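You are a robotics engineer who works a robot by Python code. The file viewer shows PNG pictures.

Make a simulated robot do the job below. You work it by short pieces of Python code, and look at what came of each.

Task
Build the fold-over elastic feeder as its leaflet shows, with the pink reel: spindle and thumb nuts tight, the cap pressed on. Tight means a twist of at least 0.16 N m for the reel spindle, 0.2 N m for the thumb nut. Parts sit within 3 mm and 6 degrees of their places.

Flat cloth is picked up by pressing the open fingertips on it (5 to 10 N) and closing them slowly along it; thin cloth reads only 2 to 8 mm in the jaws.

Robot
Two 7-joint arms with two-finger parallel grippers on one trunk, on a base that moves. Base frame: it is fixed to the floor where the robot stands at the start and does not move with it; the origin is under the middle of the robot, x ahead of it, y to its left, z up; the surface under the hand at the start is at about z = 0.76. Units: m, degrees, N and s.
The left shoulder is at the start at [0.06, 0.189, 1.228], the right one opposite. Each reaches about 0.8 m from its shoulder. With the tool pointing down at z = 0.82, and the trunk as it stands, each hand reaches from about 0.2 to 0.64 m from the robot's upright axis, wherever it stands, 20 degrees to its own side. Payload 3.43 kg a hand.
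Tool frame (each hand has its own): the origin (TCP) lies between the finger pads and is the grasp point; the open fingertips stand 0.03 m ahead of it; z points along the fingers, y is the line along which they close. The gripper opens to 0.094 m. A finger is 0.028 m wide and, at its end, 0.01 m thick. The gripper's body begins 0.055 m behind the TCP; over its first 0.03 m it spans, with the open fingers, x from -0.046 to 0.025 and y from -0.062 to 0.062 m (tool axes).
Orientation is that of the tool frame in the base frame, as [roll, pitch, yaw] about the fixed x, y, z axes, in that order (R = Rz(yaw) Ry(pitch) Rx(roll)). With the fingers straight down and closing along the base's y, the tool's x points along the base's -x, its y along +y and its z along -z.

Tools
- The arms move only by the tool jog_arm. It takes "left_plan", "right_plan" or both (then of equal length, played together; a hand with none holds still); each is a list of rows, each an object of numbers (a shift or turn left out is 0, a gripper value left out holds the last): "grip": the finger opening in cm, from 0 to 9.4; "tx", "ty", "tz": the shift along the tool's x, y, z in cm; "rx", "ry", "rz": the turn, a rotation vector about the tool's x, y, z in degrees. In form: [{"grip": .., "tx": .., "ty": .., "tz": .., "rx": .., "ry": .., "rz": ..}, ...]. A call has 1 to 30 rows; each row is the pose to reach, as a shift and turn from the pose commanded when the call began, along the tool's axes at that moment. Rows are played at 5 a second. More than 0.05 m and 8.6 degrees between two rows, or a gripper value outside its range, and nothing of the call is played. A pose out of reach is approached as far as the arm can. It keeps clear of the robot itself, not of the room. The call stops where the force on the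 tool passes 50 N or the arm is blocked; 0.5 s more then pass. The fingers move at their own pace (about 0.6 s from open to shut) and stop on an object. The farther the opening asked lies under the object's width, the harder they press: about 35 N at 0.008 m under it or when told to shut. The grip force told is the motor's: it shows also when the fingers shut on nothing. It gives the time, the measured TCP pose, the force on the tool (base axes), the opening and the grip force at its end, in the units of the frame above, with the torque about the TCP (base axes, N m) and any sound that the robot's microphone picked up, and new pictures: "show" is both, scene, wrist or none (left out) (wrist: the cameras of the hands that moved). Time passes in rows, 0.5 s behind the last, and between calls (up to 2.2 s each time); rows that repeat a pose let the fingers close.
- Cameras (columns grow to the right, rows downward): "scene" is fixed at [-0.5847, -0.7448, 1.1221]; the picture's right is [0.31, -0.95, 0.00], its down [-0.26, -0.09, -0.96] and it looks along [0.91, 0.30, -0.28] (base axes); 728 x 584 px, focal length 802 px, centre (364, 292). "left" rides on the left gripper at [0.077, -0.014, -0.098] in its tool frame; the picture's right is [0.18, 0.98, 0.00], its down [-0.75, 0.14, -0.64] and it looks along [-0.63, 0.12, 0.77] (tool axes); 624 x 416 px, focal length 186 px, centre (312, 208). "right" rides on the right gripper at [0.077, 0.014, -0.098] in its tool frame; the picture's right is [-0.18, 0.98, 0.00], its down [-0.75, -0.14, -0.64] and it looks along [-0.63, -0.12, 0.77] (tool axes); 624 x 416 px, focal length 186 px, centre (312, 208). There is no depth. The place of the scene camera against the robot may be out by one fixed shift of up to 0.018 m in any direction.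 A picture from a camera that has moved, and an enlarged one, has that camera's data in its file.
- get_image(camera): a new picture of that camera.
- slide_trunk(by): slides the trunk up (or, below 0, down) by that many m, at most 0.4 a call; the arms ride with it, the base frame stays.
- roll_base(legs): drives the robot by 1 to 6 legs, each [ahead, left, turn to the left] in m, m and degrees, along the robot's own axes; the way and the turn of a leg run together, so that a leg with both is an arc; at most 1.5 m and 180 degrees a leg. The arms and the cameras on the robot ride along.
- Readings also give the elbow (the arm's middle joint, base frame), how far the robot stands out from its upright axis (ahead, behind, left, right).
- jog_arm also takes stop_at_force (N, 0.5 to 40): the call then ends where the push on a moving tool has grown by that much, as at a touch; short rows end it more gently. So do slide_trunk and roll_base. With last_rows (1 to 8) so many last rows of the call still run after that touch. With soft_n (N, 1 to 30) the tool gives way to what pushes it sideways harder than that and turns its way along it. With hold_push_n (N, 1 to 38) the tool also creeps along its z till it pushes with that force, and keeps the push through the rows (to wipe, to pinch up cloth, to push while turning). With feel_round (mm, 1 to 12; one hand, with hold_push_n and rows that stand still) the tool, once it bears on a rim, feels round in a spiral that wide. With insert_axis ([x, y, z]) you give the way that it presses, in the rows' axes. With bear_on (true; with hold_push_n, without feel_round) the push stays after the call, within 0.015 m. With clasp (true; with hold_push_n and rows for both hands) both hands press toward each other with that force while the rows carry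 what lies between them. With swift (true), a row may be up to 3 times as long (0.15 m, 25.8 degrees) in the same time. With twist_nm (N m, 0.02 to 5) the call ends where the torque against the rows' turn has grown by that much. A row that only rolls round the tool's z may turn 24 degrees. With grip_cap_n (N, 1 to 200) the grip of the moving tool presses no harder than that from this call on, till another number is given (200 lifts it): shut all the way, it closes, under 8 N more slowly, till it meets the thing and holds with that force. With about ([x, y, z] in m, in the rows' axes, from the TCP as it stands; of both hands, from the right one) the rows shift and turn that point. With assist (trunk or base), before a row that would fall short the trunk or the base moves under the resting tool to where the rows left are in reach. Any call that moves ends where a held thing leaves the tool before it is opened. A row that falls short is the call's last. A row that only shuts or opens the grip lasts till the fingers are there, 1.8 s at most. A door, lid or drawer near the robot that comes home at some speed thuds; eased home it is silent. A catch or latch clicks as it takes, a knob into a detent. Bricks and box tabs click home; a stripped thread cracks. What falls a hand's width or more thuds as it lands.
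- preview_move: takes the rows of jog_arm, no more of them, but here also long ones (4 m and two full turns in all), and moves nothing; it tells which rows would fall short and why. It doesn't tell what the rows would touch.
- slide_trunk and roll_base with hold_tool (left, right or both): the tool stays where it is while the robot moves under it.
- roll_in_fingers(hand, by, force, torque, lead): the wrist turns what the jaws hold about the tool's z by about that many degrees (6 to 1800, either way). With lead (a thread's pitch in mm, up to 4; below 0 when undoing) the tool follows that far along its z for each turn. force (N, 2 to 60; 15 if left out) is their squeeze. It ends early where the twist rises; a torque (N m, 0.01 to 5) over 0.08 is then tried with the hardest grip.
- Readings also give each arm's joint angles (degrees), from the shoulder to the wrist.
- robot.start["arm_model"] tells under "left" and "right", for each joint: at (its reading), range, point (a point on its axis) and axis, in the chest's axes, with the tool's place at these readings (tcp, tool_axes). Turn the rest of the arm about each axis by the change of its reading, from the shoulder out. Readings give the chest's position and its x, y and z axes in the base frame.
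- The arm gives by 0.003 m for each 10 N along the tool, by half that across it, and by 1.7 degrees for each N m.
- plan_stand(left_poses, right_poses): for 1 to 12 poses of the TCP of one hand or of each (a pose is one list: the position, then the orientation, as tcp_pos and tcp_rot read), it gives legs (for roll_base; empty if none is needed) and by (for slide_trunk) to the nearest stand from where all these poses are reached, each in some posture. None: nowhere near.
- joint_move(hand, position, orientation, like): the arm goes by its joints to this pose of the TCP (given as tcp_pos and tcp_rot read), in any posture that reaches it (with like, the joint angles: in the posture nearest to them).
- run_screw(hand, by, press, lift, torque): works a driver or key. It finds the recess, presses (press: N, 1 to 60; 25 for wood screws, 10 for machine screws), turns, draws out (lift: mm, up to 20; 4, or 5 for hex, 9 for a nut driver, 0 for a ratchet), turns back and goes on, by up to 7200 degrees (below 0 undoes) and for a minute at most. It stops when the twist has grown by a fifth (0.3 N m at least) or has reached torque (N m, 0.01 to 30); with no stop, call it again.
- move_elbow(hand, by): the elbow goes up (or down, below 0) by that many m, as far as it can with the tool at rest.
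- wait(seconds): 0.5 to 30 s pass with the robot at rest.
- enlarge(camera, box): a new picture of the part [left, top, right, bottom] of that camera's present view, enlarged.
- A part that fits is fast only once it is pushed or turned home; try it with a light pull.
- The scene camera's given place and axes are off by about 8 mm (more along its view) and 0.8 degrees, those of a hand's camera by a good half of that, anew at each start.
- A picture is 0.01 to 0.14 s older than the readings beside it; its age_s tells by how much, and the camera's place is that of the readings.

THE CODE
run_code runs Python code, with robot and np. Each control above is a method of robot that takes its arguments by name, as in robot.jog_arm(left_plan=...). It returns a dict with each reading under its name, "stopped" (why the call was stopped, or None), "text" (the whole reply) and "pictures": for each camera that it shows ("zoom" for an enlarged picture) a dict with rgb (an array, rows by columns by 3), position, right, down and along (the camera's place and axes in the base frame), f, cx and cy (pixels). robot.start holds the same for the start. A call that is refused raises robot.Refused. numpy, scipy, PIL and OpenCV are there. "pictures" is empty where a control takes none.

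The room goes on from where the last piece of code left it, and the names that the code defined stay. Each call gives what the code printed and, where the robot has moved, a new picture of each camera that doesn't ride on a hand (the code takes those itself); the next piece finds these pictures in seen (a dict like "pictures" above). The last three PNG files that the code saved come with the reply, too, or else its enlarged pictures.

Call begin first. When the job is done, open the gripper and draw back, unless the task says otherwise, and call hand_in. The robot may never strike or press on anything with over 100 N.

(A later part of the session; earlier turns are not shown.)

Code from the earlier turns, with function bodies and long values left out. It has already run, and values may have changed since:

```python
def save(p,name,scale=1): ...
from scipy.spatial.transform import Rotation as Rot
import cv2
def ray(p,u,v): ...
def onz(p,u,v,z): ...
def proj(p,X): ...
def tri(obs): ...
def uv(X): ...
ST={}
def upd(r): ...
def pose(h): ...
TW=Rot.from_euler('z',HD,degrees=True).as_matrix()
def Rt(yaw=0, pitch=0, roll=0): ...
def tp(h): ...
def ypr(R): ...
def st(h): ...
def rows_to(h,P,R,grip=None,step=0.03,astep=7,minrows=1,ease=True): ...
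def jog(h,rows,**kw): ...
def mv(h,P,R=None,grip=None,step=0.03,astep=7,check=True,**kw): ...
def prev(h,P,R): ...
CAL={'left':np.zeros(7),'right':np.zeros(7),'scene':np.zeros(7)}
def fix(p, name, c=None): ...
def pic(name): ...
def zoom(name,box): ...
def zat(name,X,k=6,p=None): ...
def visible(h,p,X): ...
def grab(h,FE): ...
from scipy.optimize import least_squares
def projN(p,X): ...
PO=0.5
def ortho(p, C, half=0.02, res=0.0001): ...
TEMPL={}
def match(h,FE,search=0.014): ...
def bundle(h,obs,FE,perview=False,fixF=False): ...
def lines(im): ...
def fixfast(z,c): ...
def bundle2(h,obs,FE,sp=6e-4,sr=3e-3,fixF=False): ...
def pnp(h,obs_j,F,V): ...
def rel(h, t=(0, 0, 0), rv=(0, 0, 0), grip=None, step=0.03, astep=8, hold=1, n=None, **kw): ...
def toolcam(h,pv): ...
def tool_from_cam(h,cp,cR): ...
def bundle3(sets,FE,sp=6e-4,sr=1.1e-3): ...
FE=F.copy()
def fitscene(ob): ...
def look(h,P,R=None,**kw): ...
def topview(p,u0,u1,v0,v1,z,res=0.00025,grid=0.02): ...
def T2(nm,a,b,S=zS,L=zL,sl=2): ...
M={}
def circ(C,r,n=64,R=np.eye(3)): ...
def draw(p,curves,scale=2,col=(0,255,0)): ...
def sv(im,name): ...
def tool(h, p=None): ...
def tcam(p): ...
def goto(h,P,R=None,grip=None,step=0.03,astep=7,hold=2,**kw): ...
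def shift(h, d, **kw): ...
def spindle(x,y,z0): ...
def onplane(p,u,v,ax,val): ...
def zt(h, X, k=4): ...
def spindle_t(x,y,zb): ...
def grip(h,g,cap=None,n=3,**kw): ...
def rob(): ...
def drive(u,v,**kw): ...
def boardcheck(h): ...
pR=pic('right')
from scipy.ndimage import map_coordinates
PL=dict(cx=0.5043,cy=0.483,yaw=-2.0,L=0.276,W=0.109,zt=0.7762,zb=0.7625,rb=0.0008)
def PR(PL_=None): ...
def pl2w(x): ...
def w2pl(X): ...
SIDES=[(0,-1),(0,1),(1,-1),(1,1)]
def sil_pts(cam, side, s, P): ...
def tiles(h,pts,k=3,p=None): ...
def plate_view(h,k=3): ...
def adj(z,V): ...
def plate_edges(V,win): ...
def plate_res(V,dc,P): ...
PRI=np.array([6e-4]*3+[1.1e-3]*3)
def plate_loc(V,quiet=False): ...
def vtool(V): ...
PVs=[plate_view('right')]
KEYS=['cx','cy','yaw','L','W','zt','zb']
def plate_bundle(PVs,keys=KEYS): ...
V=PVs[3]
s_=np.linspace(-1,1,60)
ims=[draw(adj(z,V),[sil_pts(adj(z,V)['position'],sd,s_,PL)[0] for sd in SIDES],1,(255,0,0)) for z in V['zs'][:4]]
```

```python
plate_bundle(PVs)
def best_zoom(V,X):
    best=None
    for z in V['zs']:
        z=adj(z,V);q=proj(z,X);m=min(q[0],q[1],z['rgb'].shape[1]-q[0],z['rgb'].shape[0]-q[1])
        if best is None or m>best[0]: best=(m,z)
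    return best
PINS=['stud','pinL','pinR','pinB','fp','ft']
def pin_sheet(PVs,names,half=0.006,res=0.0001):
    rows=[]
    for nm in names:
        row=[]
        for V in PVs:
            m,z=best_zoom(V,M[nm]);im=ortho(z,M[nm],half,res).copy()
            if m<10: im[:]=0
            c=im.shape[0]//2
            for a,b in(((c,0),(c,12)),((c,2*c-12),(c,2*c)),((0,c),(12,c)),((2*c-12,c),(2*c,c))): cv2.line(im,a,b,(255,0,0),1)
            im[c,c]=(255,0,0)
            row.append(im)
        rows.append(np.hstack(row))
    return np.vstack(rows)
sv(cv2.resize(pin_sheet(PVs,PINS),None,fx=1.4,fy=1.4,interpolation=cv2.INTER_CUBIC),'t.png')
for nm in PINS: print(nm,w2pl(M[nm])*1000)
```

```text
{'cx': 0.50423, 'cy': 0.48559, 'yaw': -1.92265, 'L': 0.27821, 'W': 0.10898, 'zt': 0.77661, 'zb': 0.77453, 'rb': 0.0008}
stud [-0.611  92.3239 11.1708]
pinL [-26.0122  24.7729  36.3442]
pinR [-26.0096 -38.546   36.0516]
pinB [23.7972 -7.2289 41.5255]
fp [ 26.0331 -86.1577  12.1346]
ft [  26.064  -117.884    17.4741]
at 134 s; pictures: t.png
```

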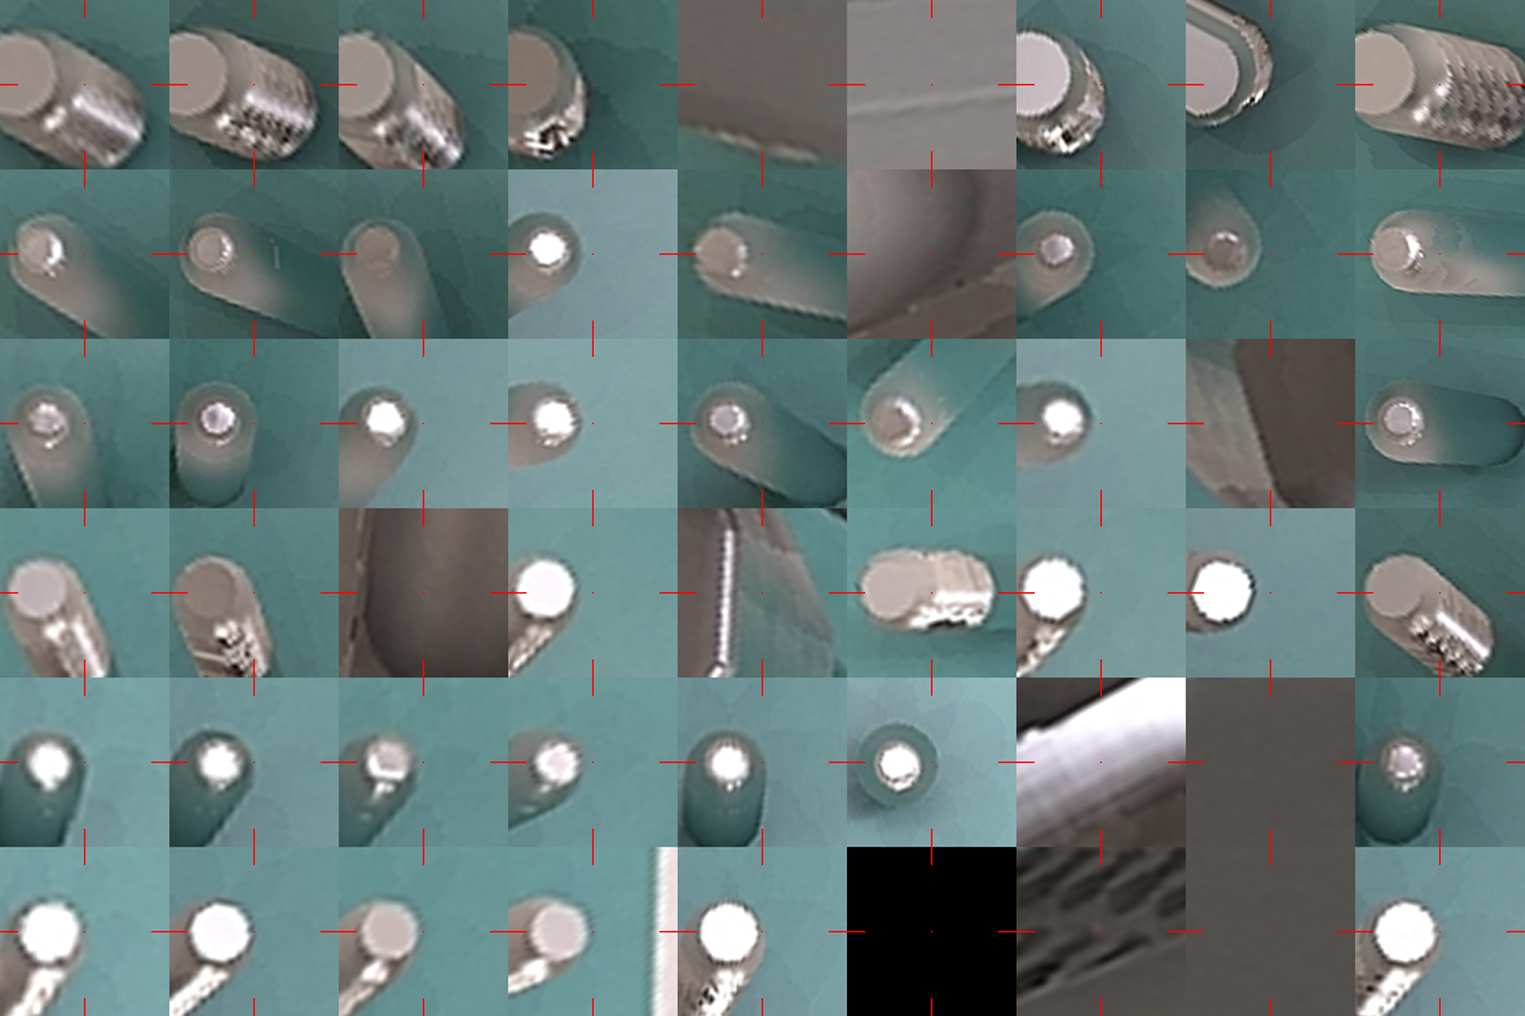

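```python
PL.update(L=0.2799,W=0.10964)
plate_bundle(PVs,['cx','cy','yaw','zt','zb'])
PP=dict(stud=[0,0.098,0.011],pinL=[-0.026,0.028,0.0365],pinR=[-0.026,-0.036,0.0365],pinB=[0.024,-0.004,0.042],fp=[0.026,-0.084,0.012],ft=[0.026,-0.116,0.0175])
def setpins():
    for k,v in PP.items(): M[k]=pl2w(v)
setpins()
sv(cv2.resize(pin_sheet(PVs,PINS),None,fx=1.4,fy=1.4,interpolation=cv2.INTER_CUBIC),'t.png')
zS=zoom('scene',[130,200,251,297])
RAD=dict(stud=0.004,pinL=0.0028,pinR=0.0028,pinB=0.0028,fp=0.0028,ft=0.0028)
sv(draw(zS,[[M[k]] for k in PINS]+[circ(pl2w([*PP[k][:2],0]),RAD[k],16) for k in PINS]+[pl2w([[a*0.055,b*0.14,0] for a in(-1,1) for b in(-1,1)])],2,(255,0,0)),'z0.png')
print({k:M[k] for k in PINS})
```

```text
{'cx': 0.50447, 'cy': 0.48573, 'yaw': -1.92278, 'L': 0.2799, 'W': 0.10964, 'zt': 0.77521, 'zb': 0.77315, 'rb': 0.0008}
{'stud': array([0.5078, 0.5837, 0.7862]), 'pinL': array([0.4794, 0.5146, 0.8117]), 'pinR': array([0.4773, 0.4506, 0.8117]), 'pinB': array([0.5283, 0.4809, 0.8172]), 'fp': array([0.5276, 0.4009, 0.7872]), 'ft': array([0.5266, 0.3689, 0.7927])}
at 134 s; pictures: t.png, z0.png
```

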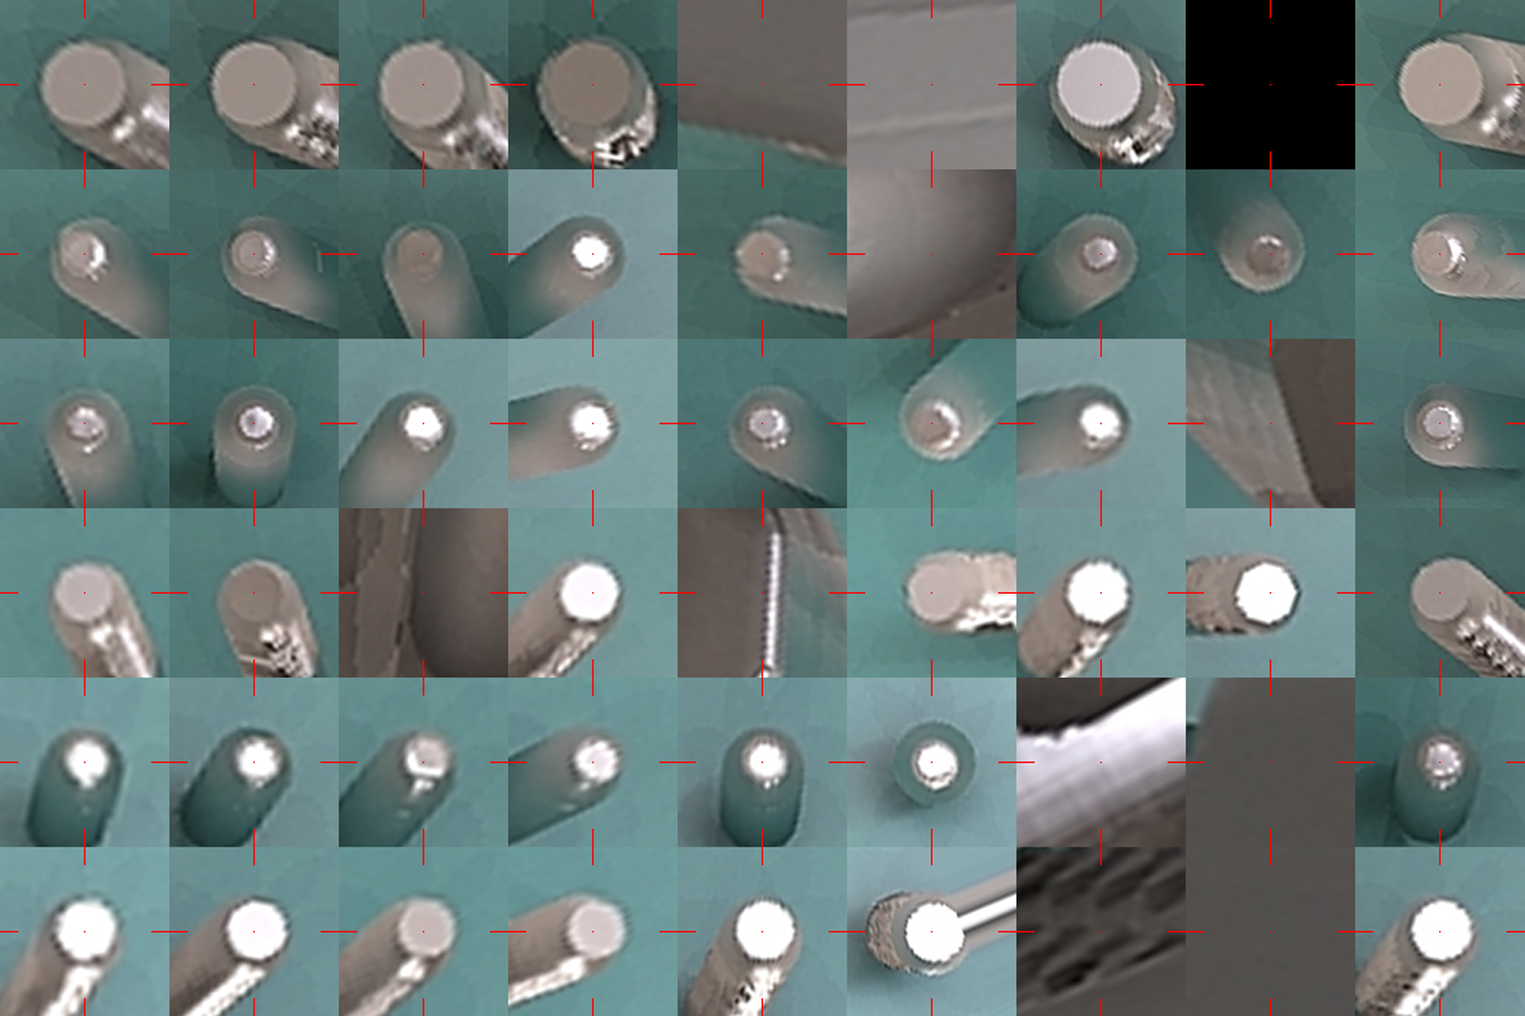

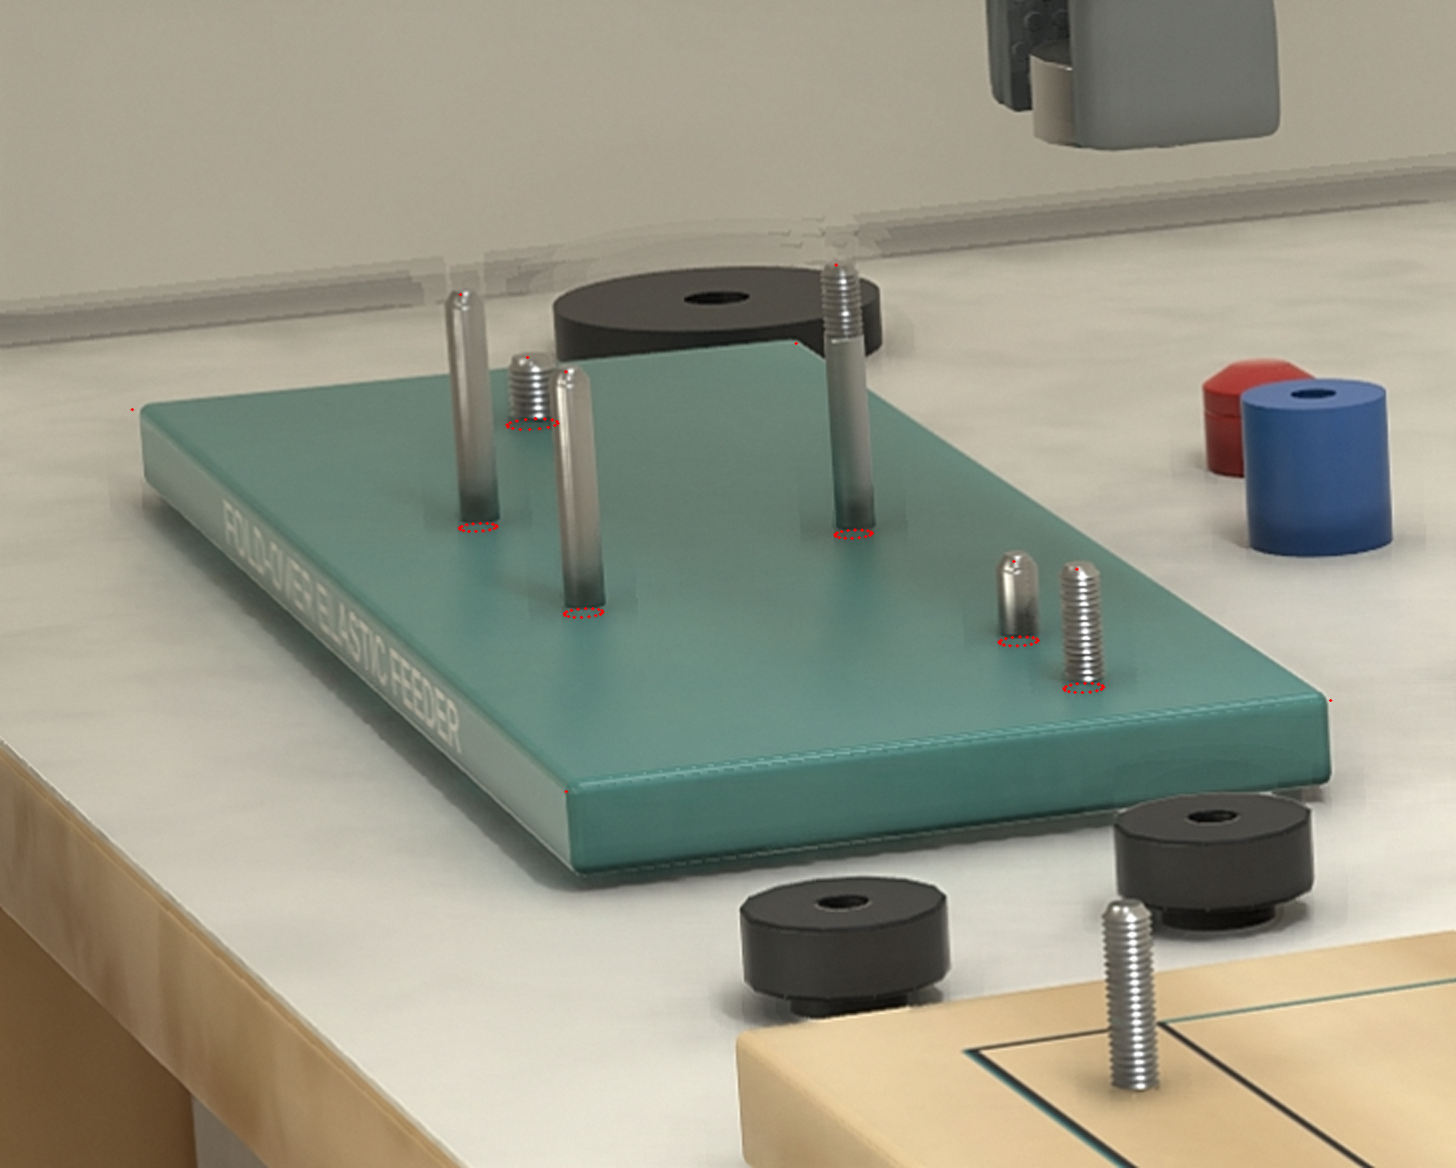

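```python
def locate(h,quiet=True):
    V=plate_loc(plate_view(h),quiet);P,R=vtool(V);return P,R,V
def servo(h,X,tpt,Rd,tol=0.00025,iters=4,gain=1.0,ztol=0.001,**kw):
    # bring the tool point tpt to the world point X with orientation Rd
    for it in range(iters+1):
        P,R,V=locate(h);e=np.array(X)-(P+R@np.array(tpt));rv=Rot.from_matrix(R.T@Rd).as_rotvec(degrees=True)
        print('  err mm',(e*1000).round(2),'rot',rv.round(2),'n',[int((V['E'][:,0]==i).sum()) for i in range(4)],'dc',(V['dc'][:3]*1000).round(1))
        if it==iters or (np.linalg.norm(e[:2])<tol and abs(e[2])<ztol and np.abs(rv).max()<0.4): break
        if np.abs(rv).max()<0.25: rv=rv*0
        d=R.T@e*gain-(Rot.from_rotvec(rv,degrees=True).apply(tpt)-np.array(tpt))
        if abs(e[2])<ztol/2: d[2]=0
        rel(h,d,rv,step=0.008,hold=2,**kw)
    return P,R,V
goto('right',[0.508,0.584,0.88],Rt(0));st('right')
goto('right',[0.508,0.584,0.835],Rt(0),step=0.015);st('right')
P,R,V=servo('right',M['stud']+[0,0,0.004],[0,0,0.0315],Rt(0))
zS=zoom('scene',[130,180,251,277]);save(zS,'z0.png',1.5)
save(V['p'],'r.png',2)
```

```text
right p [0.5083 0.5823 0.8799] ypr [0.1 0.1 0.3] F [ 0.4 -0.6 -1.7] T [-0.01  0.01  0.02] w 0.027 gf 20.5 q [-48.8, 70.4, 8.6, 62.3, 0.1, 38.3, 48.9] stop None
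right p [0.5086 0.5869 0.8353] ypr [0.1 0.1 0.1] F [-0.1 -0.4 -1.9] T [ 0.01 -0.01  0.02] w 0.027 gf 20.6 q [-49.0, 78.7, 7.6, 55.3, 0.1, 38.2, 49.1] stop None
  err mm [ -0.38  -3.23 -14.32] rot [0.08 0.18 0.06] n [90, 61, 37, 29] dc [ 0.7 -0.9 -0.3]
  err mm [-0.34  1.05 -0.7 ] rot [0.09 0.22 0.06] n [90, 57, 37, 33] dc [ 0.1 -0.9  0.6]
  err mm [ 0.14 -0.38  0.43] rot [0.04 0.19 0.07] n [90, 57, 37, 30] dc [-0.3  0.  -0.2]
  err mm [0.08 0.58 0.6 ] rot [0.06 0.21 0.06] n [90, 56, 37, 32] dc [0.9 0.4 0.6]
  err mm [0.29 0.05 0.1 ] rot [0.04 0.18 0.07] n [90, 56, 37, 31] dc [0.9 0.3 0.5]
at 140 s; pictures: scene, z0.png, r.png
```

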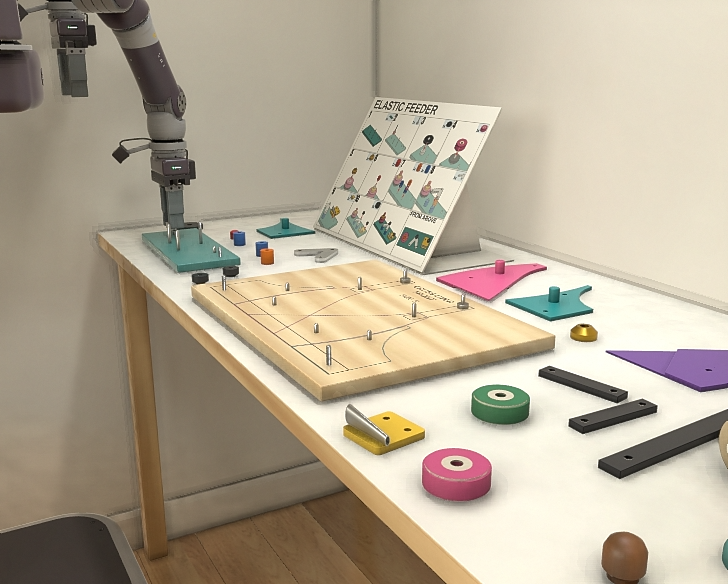

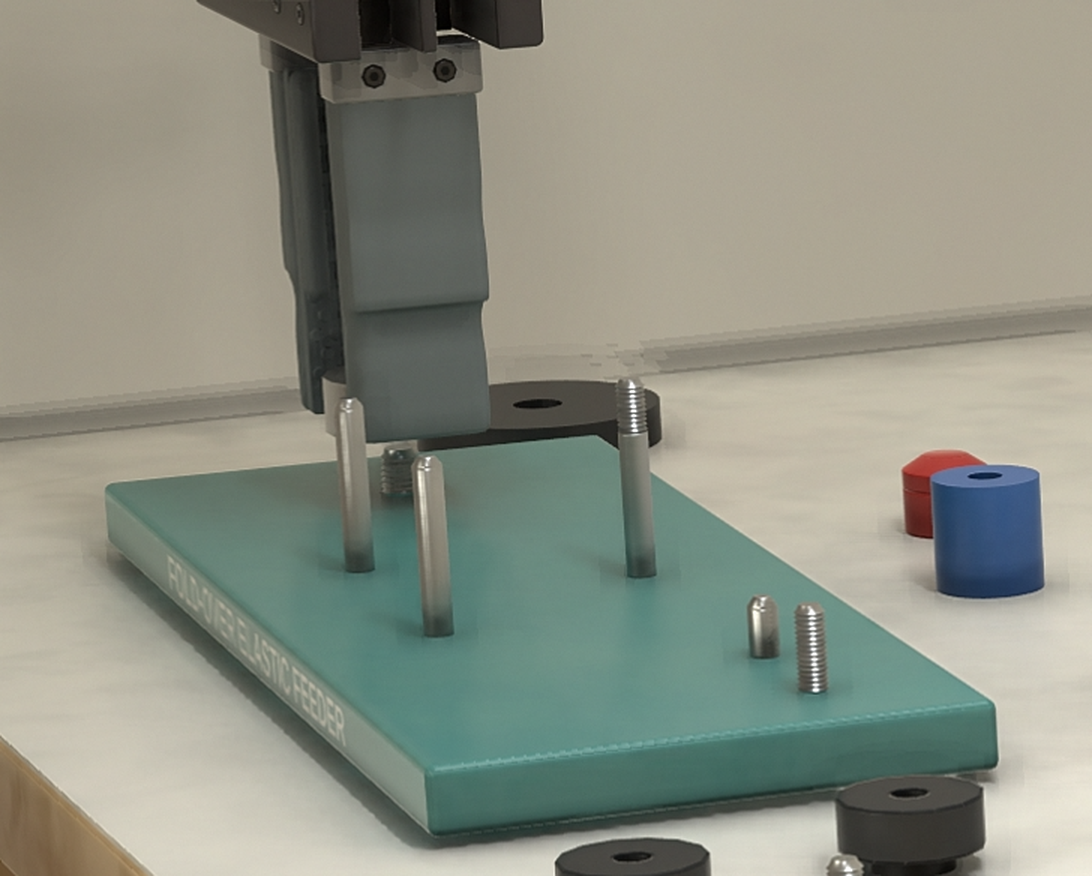

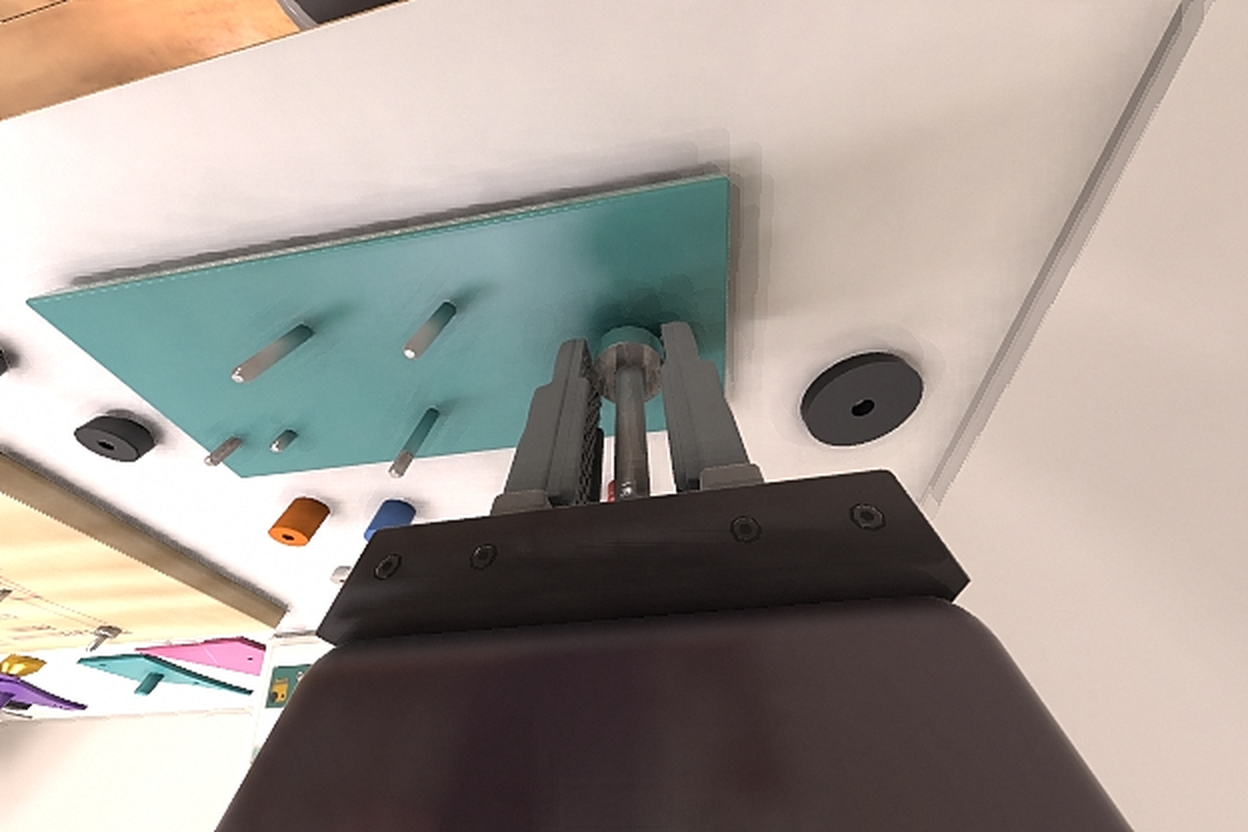

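```python
def where(h,X,tpt):
    P,R,V=locate(h);e=(P+R@np.array(tpt))-np.array(X);print('  part - target mm',(e*1000).round(2),'ypr',ypr(R).round(2),'dc',(V['dc'][:3]*1000).round(1),np.degrees(V['dc'][3:]).round(2));return P,R,V
def mf(h):
    k=h+'_mean force';return (TW.T@np.array(ST[k])).round(2)
r=upd(robot.wait(seconds=1));print(r['text'])
where('right',M['stud'],[0,0,0.0315])
r=rel('right',[0,0,0.009],step=0.001,hold=1,stop_at_force=3);st('right')
P,R,V=where('right',M['stud'],[0,0,0.0315])
zS=zoom('scene',[130,180,251,277]);save(zS,'z0.png',1.5)
```

```text
t: 140.8
left_tcp_pos: [0.7232, 0.2289, 1.068]
left_tcp_rot: [-179.6, 0.0, 136.0]
left_wrist_force: [-0.5, 0.6, -0.1]
left_mean force: [0.21, -0.11, -0.16]
left_torque: [-0.02, -0.01, 0.03]
left_gripper_width: 0.0939
left_grasp_force: 0.0
left_joint angles: [25.2, 2.3, 18.2, 141.6, 0.7, 17.9, -26.3]
left_elbow: [0.6114, 0.2679, 1.5193]
right_tcp_pos: [0.7703, 0.0686, 0.822]
right_tcp_rot: [179.9, 0.1, 136.2]
right_wrist_force: [0.3, 0.4, -0.5]
right_mean force: [-0.06, 0.27, -0.83]
right_torque: [0.02, 0.01, 0.01]
right_gripper_width: 0.027
right_grasp_force: 20.6
right_joint angles: [-48.8, 80.7, 7.7, 54.0, 0.1, 37.4, 48.9]
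right_elbow: [0.5794, 0.0504, 1.219]
trunk travel left (down, up): [-0.797, 0.193]
robot x, y, heading: [0.3522, 0.2, -43.6]
stands out: [0.451, 0.249, 0.342, 0.28]
chest position: [0.3506, 0.2007, 1.2253]
chest axes: [[0.7238, -0.6901, -0.0012], [0.6901, 0.7238, -0.0015], [0.0019, 0.0003, 1.0]]
  part - target mm [-0.14 -0.07  4.06] ypr [0.07 0.18 0.09] dc [ 0.1 -1.3  0.2] [-0.21  0.01 -0.05]
right p [0.5083 0.5838 0.8143] ypr [0.1 0.1 0. ] F [ 0.7  0.8 -1.3] T [ 0.01  0.01 -0.01] w 0.027 gf 20.5 q [-48.8, 82.4, 7.4, 52.5, 0.1, 37.5, 48.9] stop None
  part - target mm [-0.07 -0.06 -4.3 ] ypr [0.07 0.19 0.07] dc [-0.3  0.2  0. ] [-0.19  0.04  0.1 ]
at 143 s; pictures: scene, z0.png
```

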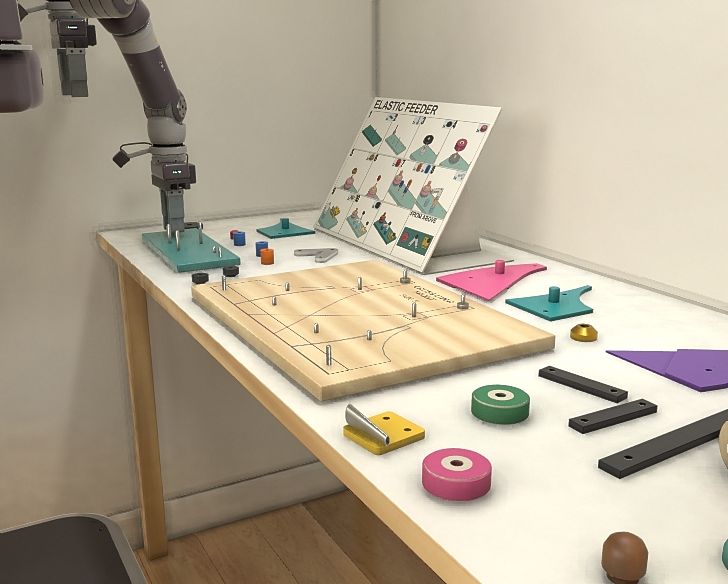

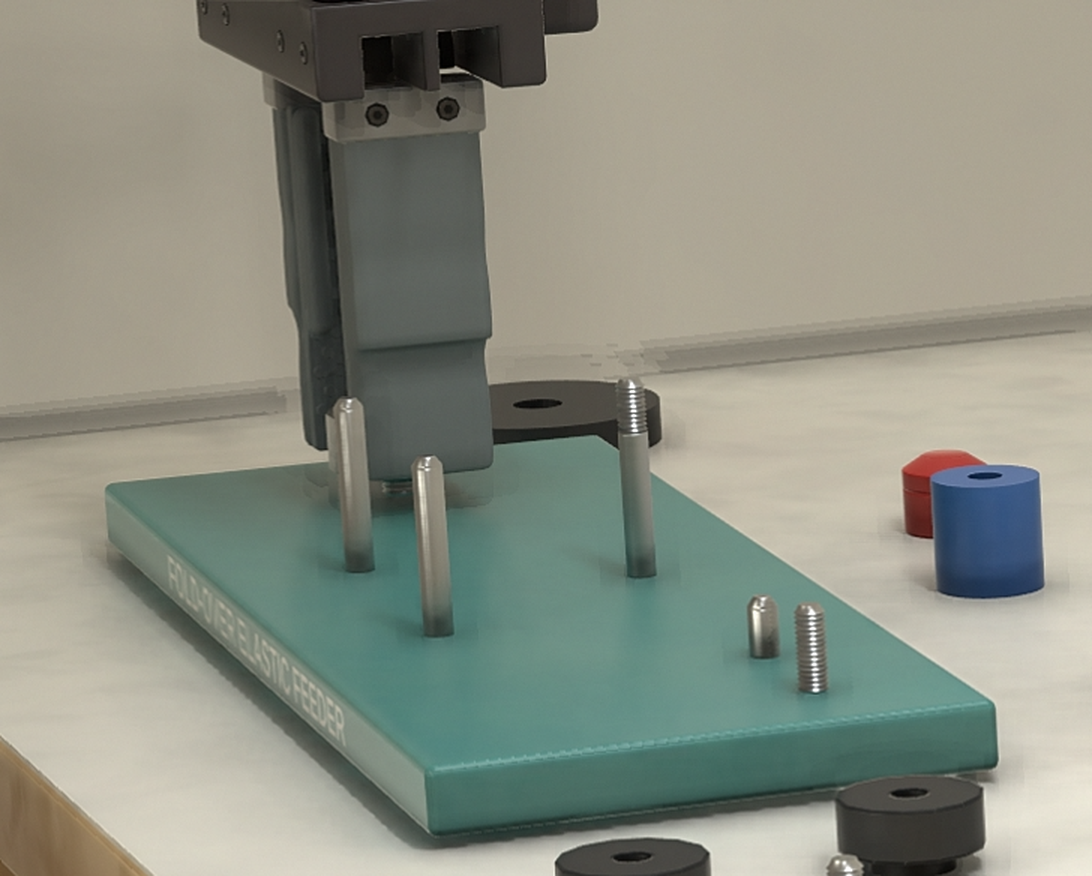

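```python
r=rel('right',[0,0,0.006],step=0.0007,hold=2,stop_at_force=3);st('right')
P,R,V=where('right',M['stud'],[0,0,0.0315])
zS=zoom('scene',[130,180,251,277]);save(zS,'z0.png',1.5)
```

```text
>> stopped in row 3 (right hand): the force on the tool changed by as much as was asked; the commanded pose now lies on the row's line, as far along as the tool got
right p [0.5084 0.5818 0.8126] ypr [0.1 0.1 0. ] F [ 1.5 -1.   0.2] T [-0.01 -0.02  0.02] w 0.027 gf 20.3 q [-48.8, 82.6, 7.3, 52.4, 0.0, 37.5, 49.0] stop stopped in row 3 (right hand): the force on the tool changed by as much as was asked; the commanded pose now lies on the row's line, as far along as the tool got
  part - target mm [ 0.09  0.18 -5.38] ypr [0.03 0.25 0.01] dc [ 0.2 -0.2  0.1] [-0.14 -0.04  0.03]
at 144 s; pictures: scene, z0.png
```

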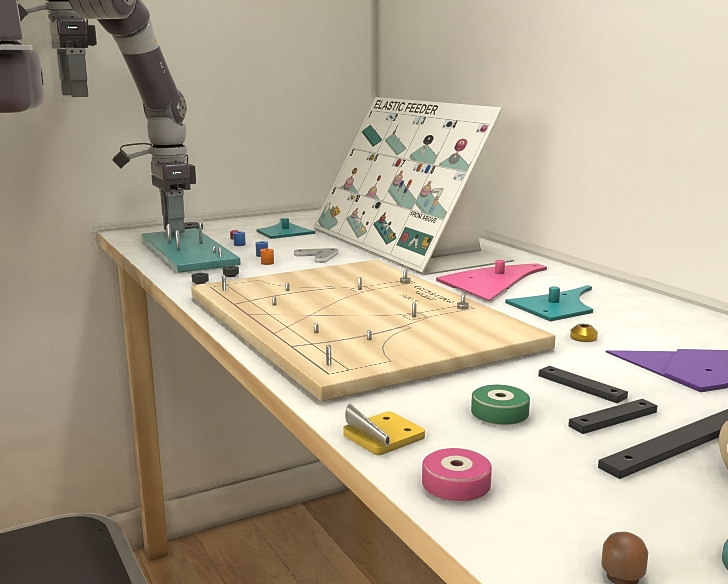

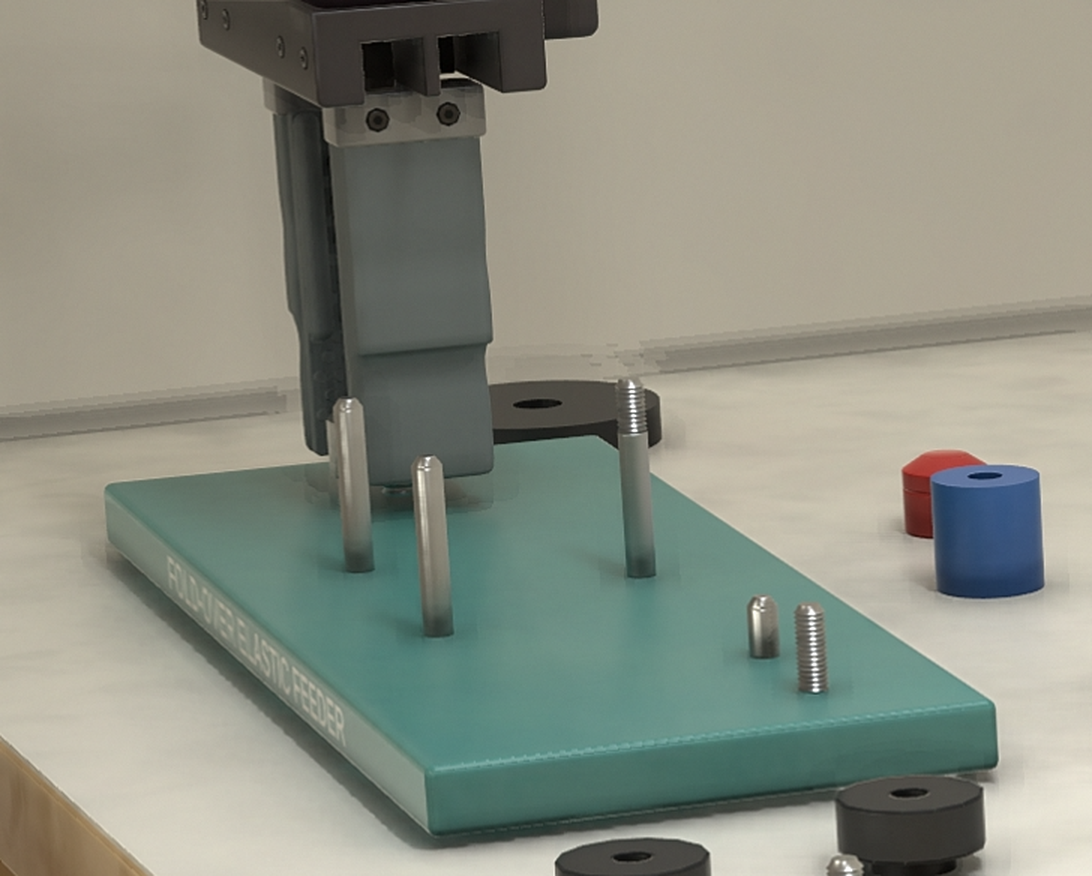

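```python
r=rel('right',rv=[0,0,110],astep=10,hold=2,hold_push_n=4,twist_nm=0.12);st('right');print(mf('right'))
P,R,V=where('right',M['stud'],[0,0,0.0315])
zS=zoom('scene',[130,180,251,277]);save(zS,'z0.png',1.5)
```

```text
right p [0.5082 0.5816 0.8122] ypr [-110.   -0.    0.] F [-2.  -0.4  3. ] T [ 0.05 -0.06  0.03] w 0.027 gf 20.8 q [-48.8, 82.4, 8.4, 51.2, 0.0, 37.9, 159.1] stop None
[-1.51 -0.34  2.77]
  part - target mm [-0.09  0.14 -5.56] ypr [-109.84    0.28    0.02] dc [-0.5 -0.6 -0.3] [-0.22  0.14 -0.02]
at 147 s; pictures: scene, z0.png
```

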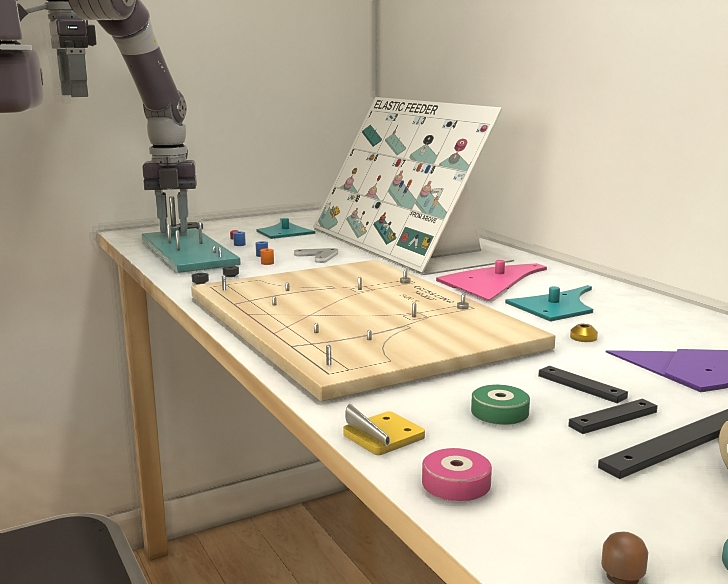

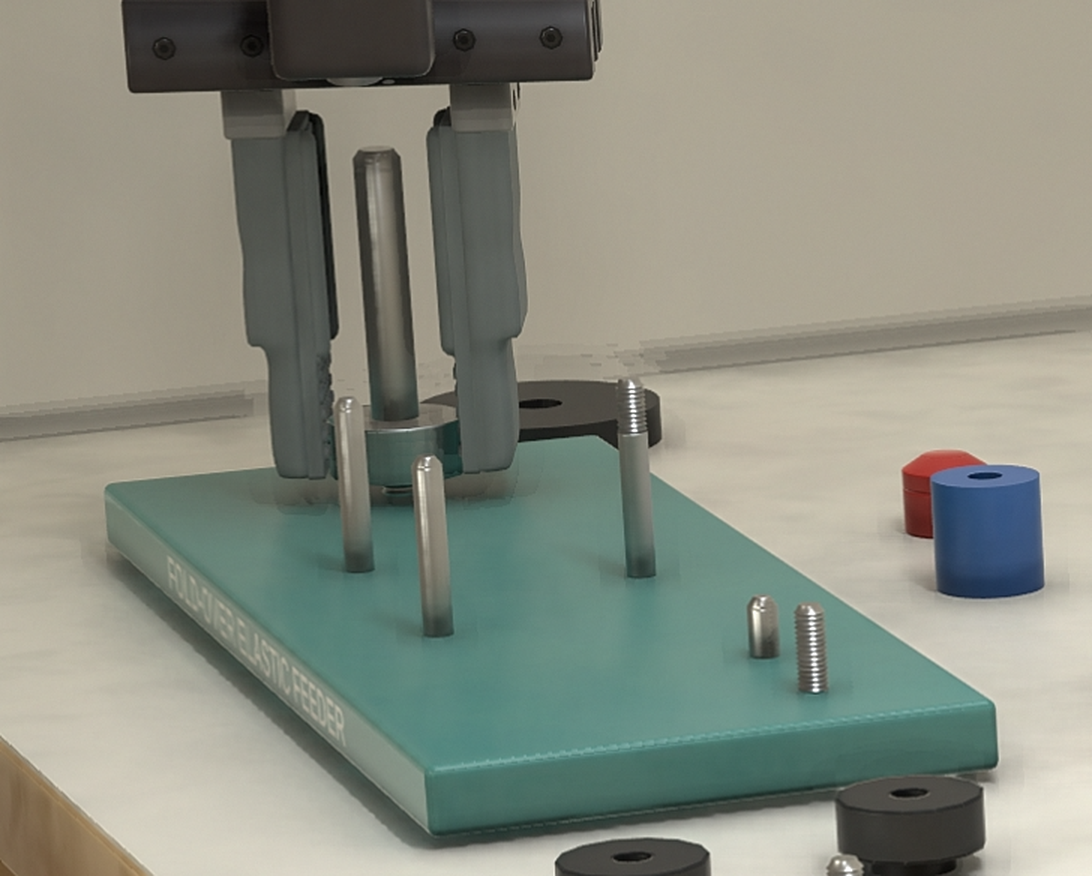

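```python
def yaw(h): return ypr(tp(h)[1])[0]
def rodtop():
    z=zoom('scene',[130,180,251,277]);g=z['rgb'].astype(float).mean(2)[80:135,244:258].mean(1)
    d=np.diff(g);i=np.argmin(d[:40]);w=np.clip(-d[max(i-2,0):i+3],0,None);return 80+(np.arange(max(i-2,0),i+3)*w).sum()/w.sum(),z
print('top px',rodtop()[0])
def stroke(h,back,fwd,opening,cap=20,push=4,twist=0.12,astep=12):
    jog(h,[dict(grip=opening)]*2)
    rel(h,rv=[0,0,-back],astep=20,hold=1)
    jog(h,[dict(grip=0.0)]*3,grip_cap_n=cap);st(h)
    r=rel(h,rv=[0,0,fwd],astep=astep,hold=2,hold_push_n=push,twist_nm=twist);st(h);return r
r=stroke('right',220,220,3.8)
P,R,V=where('right',M['stud'],[0,0,0.0315])
t,z=rodtop();print('top px',t);save(z,'z0.png',1.5)
```

```text
top px 99.7632386799693
right p [0.5067 0.5822 0.8103] ypr [110.    0.1   0. ] F [ 2.8 -1.3  1. ] T [ 0.01 -0.06  0.03] w 0.0271 gf 20.6 q [-48.8, 81.9, 10.2, 49.8, -0.1, 38.0, -60.9] stop None
right p [0.5079 0.5833 0.8101] ypr [-110.     0.1   -0.1] F [-0.7  0.3  3.7] T [-0.03  0.01  0.  ] w 0.0271 gf 21.1 q [-48.8, 82.1, 11.2, 47.9, 0.1, 38.9, 159.0] stop None
  part - target mm [ 0.14  1.01 -8.39] ypr [-109.94    0.2     0.05] dc [ 0.9 -0.8  0.3] [-0.15  0.19  0.05]
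top px 102.13298271975958
at 156 s; pictures: scene, z0.png
```

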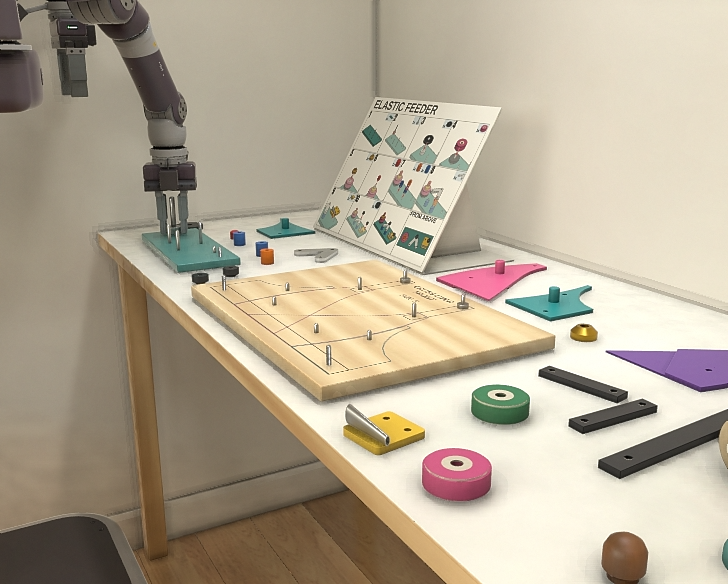

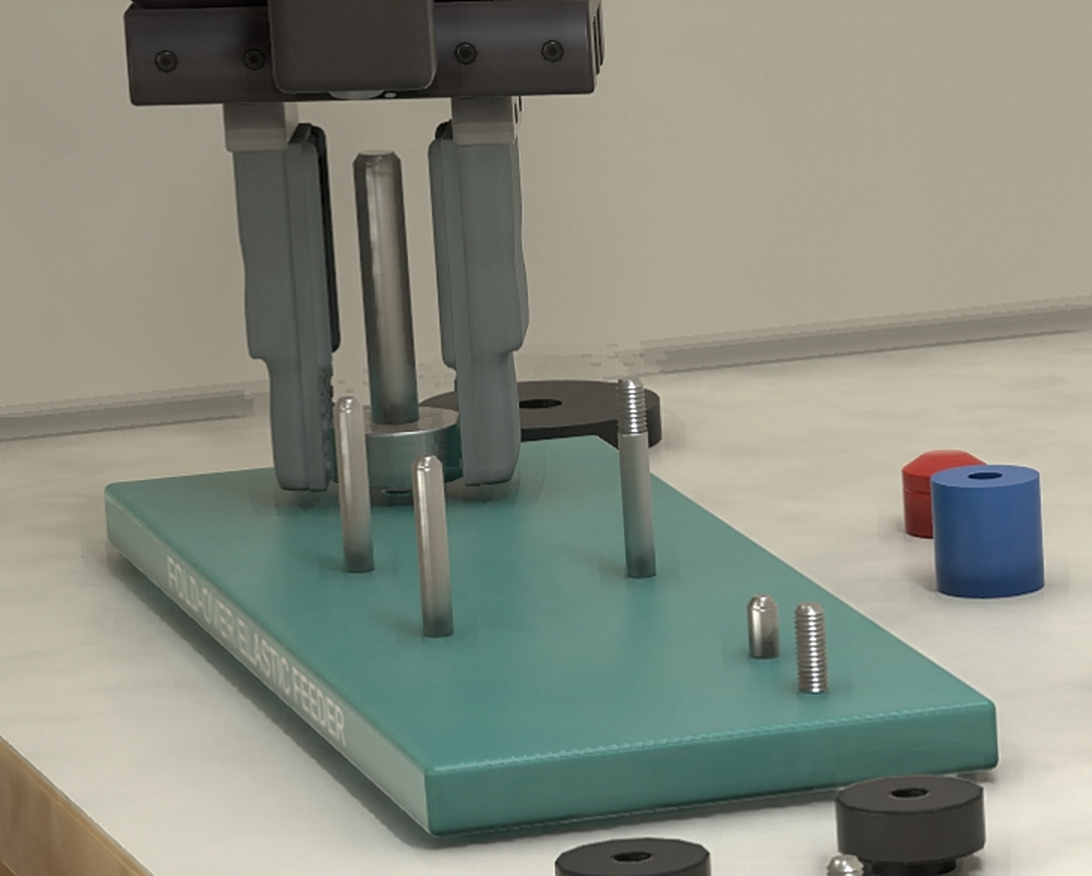

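```python
def stroke(h,X,y0,fwd,opening,cap=20,push=3,twist=0.12,astep=12):
    jog(h,[dict(grip=opening)]*2)
    rel(h,rv=[0,0,yaw(h)-y0],astep=20,hold=2)
    servo(h,X,[0,0,0],Rt(y0),tol=0.0004,iters=2,ztol=0.0008)
    jog(h,[dict(grip=0.0)]*3,grip_cap_n=cap);st(h)
    kw=dict(hold_push_n=push) if push else {}
    r=rel(h,rv=[0,0,fwd],astep=astep,hold=2,twist_nm=twist,**kw);st(h);return r
XS=np.array([*M['stud'][:2],0.8107])
for i in range(3):
    r=stroke('right',XS,110,220,3.8)
    t,z=rodtop();print('top px',t)
    if r['stopped']: break
save(z,'z0.png',1.5)
```

```text
err mm [-0.91 -0.15  2.91] rot [-0.02 -0.27  0.24] n [38, 40, 0, 16] dc [ 0.3 -0.5 -0.3]
  err mm [0.18 1.03 0.28] rot [ 0.02  0.41 -0.34] n [39, 40, 0, 14] dc [-1.1 -0.   0.4]
  err mm [ 0.6  -0.66  0.44] rot [-0.24 -0.05  0.19] n [37, 40, 0, 15] dc [ 0.  -0.6 -0. ]
right p [0.5063 0.5842 0.811 ] ypr [110.2  -0.2  -0.1] F [-1.8 -0.5 -0.5] T [ 0.05 -0.04 -0.01] w 0.0278 gf 20.6 q [-49.0, 81.1, 12.6, 47.5, -0.2, 38.8, -60.8] stop None
right p [0.5062 0.5837 0.8093] ypr [-110.3    0.4    0.1] F [ 0.4 -3.   4.2] T [-0.16  0.12  0.03] w 0.027 gf 18.8 q [-48.9, 80.8, 13.7, 46.5, -0.4, 39.2, 159.7] stop None
top px 104.51305745279228
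  err mm [ 0.26 -0.48  1.78] rot [ 0.07 -0.16  0.79] n [39, 40, 0, 15] dc [-1.  -0.7  0.5]
  err mm [-0.13  0.35  0.88] rot [-0.04 -0.07 -0.2 ] n [37, 40, 0, 15] dc [-0.8 -1.   0. ]
  err mm [-0.01 -0.34 -0.9 ] rot [-0.09 -0.04 -0.21] n [38, 40, 0, 14] dc [-0.3 -0.1 -0.2]
right p [0.507  0.5831 0.8118] ypr [109.9   0.1  -0. ] F [-0.5  1.   0.4] T [-0.03  0.1  -0.04] w 0.0276 gf 19.8 q [-48.8, 80.2, 14.3, 46.5, 0.1, 38.9, -60.8] stop None
right p [0.5069 0.582  0.8105] ypr [-110.4    0.2    0.2] F [-0.7 -4.7  3.8] T [-0.06 -0.01  0.03] w 0.0273 gf 19.3 q [-48.9, 80.5, 14.5, 45.7, -0.2, 39.4, 159.8] stop None
top px 106.87245777318165
  err mm [-0.79 -0.62  0.97] rot [-0.07  0.02  0.44] n [38, 40, 0, 14] dc [-0.3 -1.3  0.6]
  err mm [ 0.78  0.01 -0.1 ] rot [-0.02 -0.02 -0.23] n [37, 40, 0, 15] dc [-1.2  0.4  0.4]
  err mm [-0.71  0.54 -0.07] rot [-0.03 -0.01 -0.26] n [40, 40, 0, 15] dc [-0.4  0.4 -0. ]
right p [0.5074 0.5843 0.81  ] ypr [109.7  -0.1  -0.1] F [-1.9 -0.9 -0.1] T [ 0.05 -0.01 -0.02] w 0.0275 gf 20.3 q [-48.8, 80.2, 15.0, 45.6, 0.1, 39.2, -60.7] stop None
right p [0.5085 0.5839 0.8101] ypr [-110.3    0.2   -0.1] F [-1.2 -1.   2.7] T [ 0.05 -0.04 -0.01] w 0.0273 gf 18.6 q [-48.8, 80.6, 14.9, 44.8, 0.0, 39.8, 159.4] stop None
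top px 109.21697171381032
at 191 s; pictures: scene, z0.png
```

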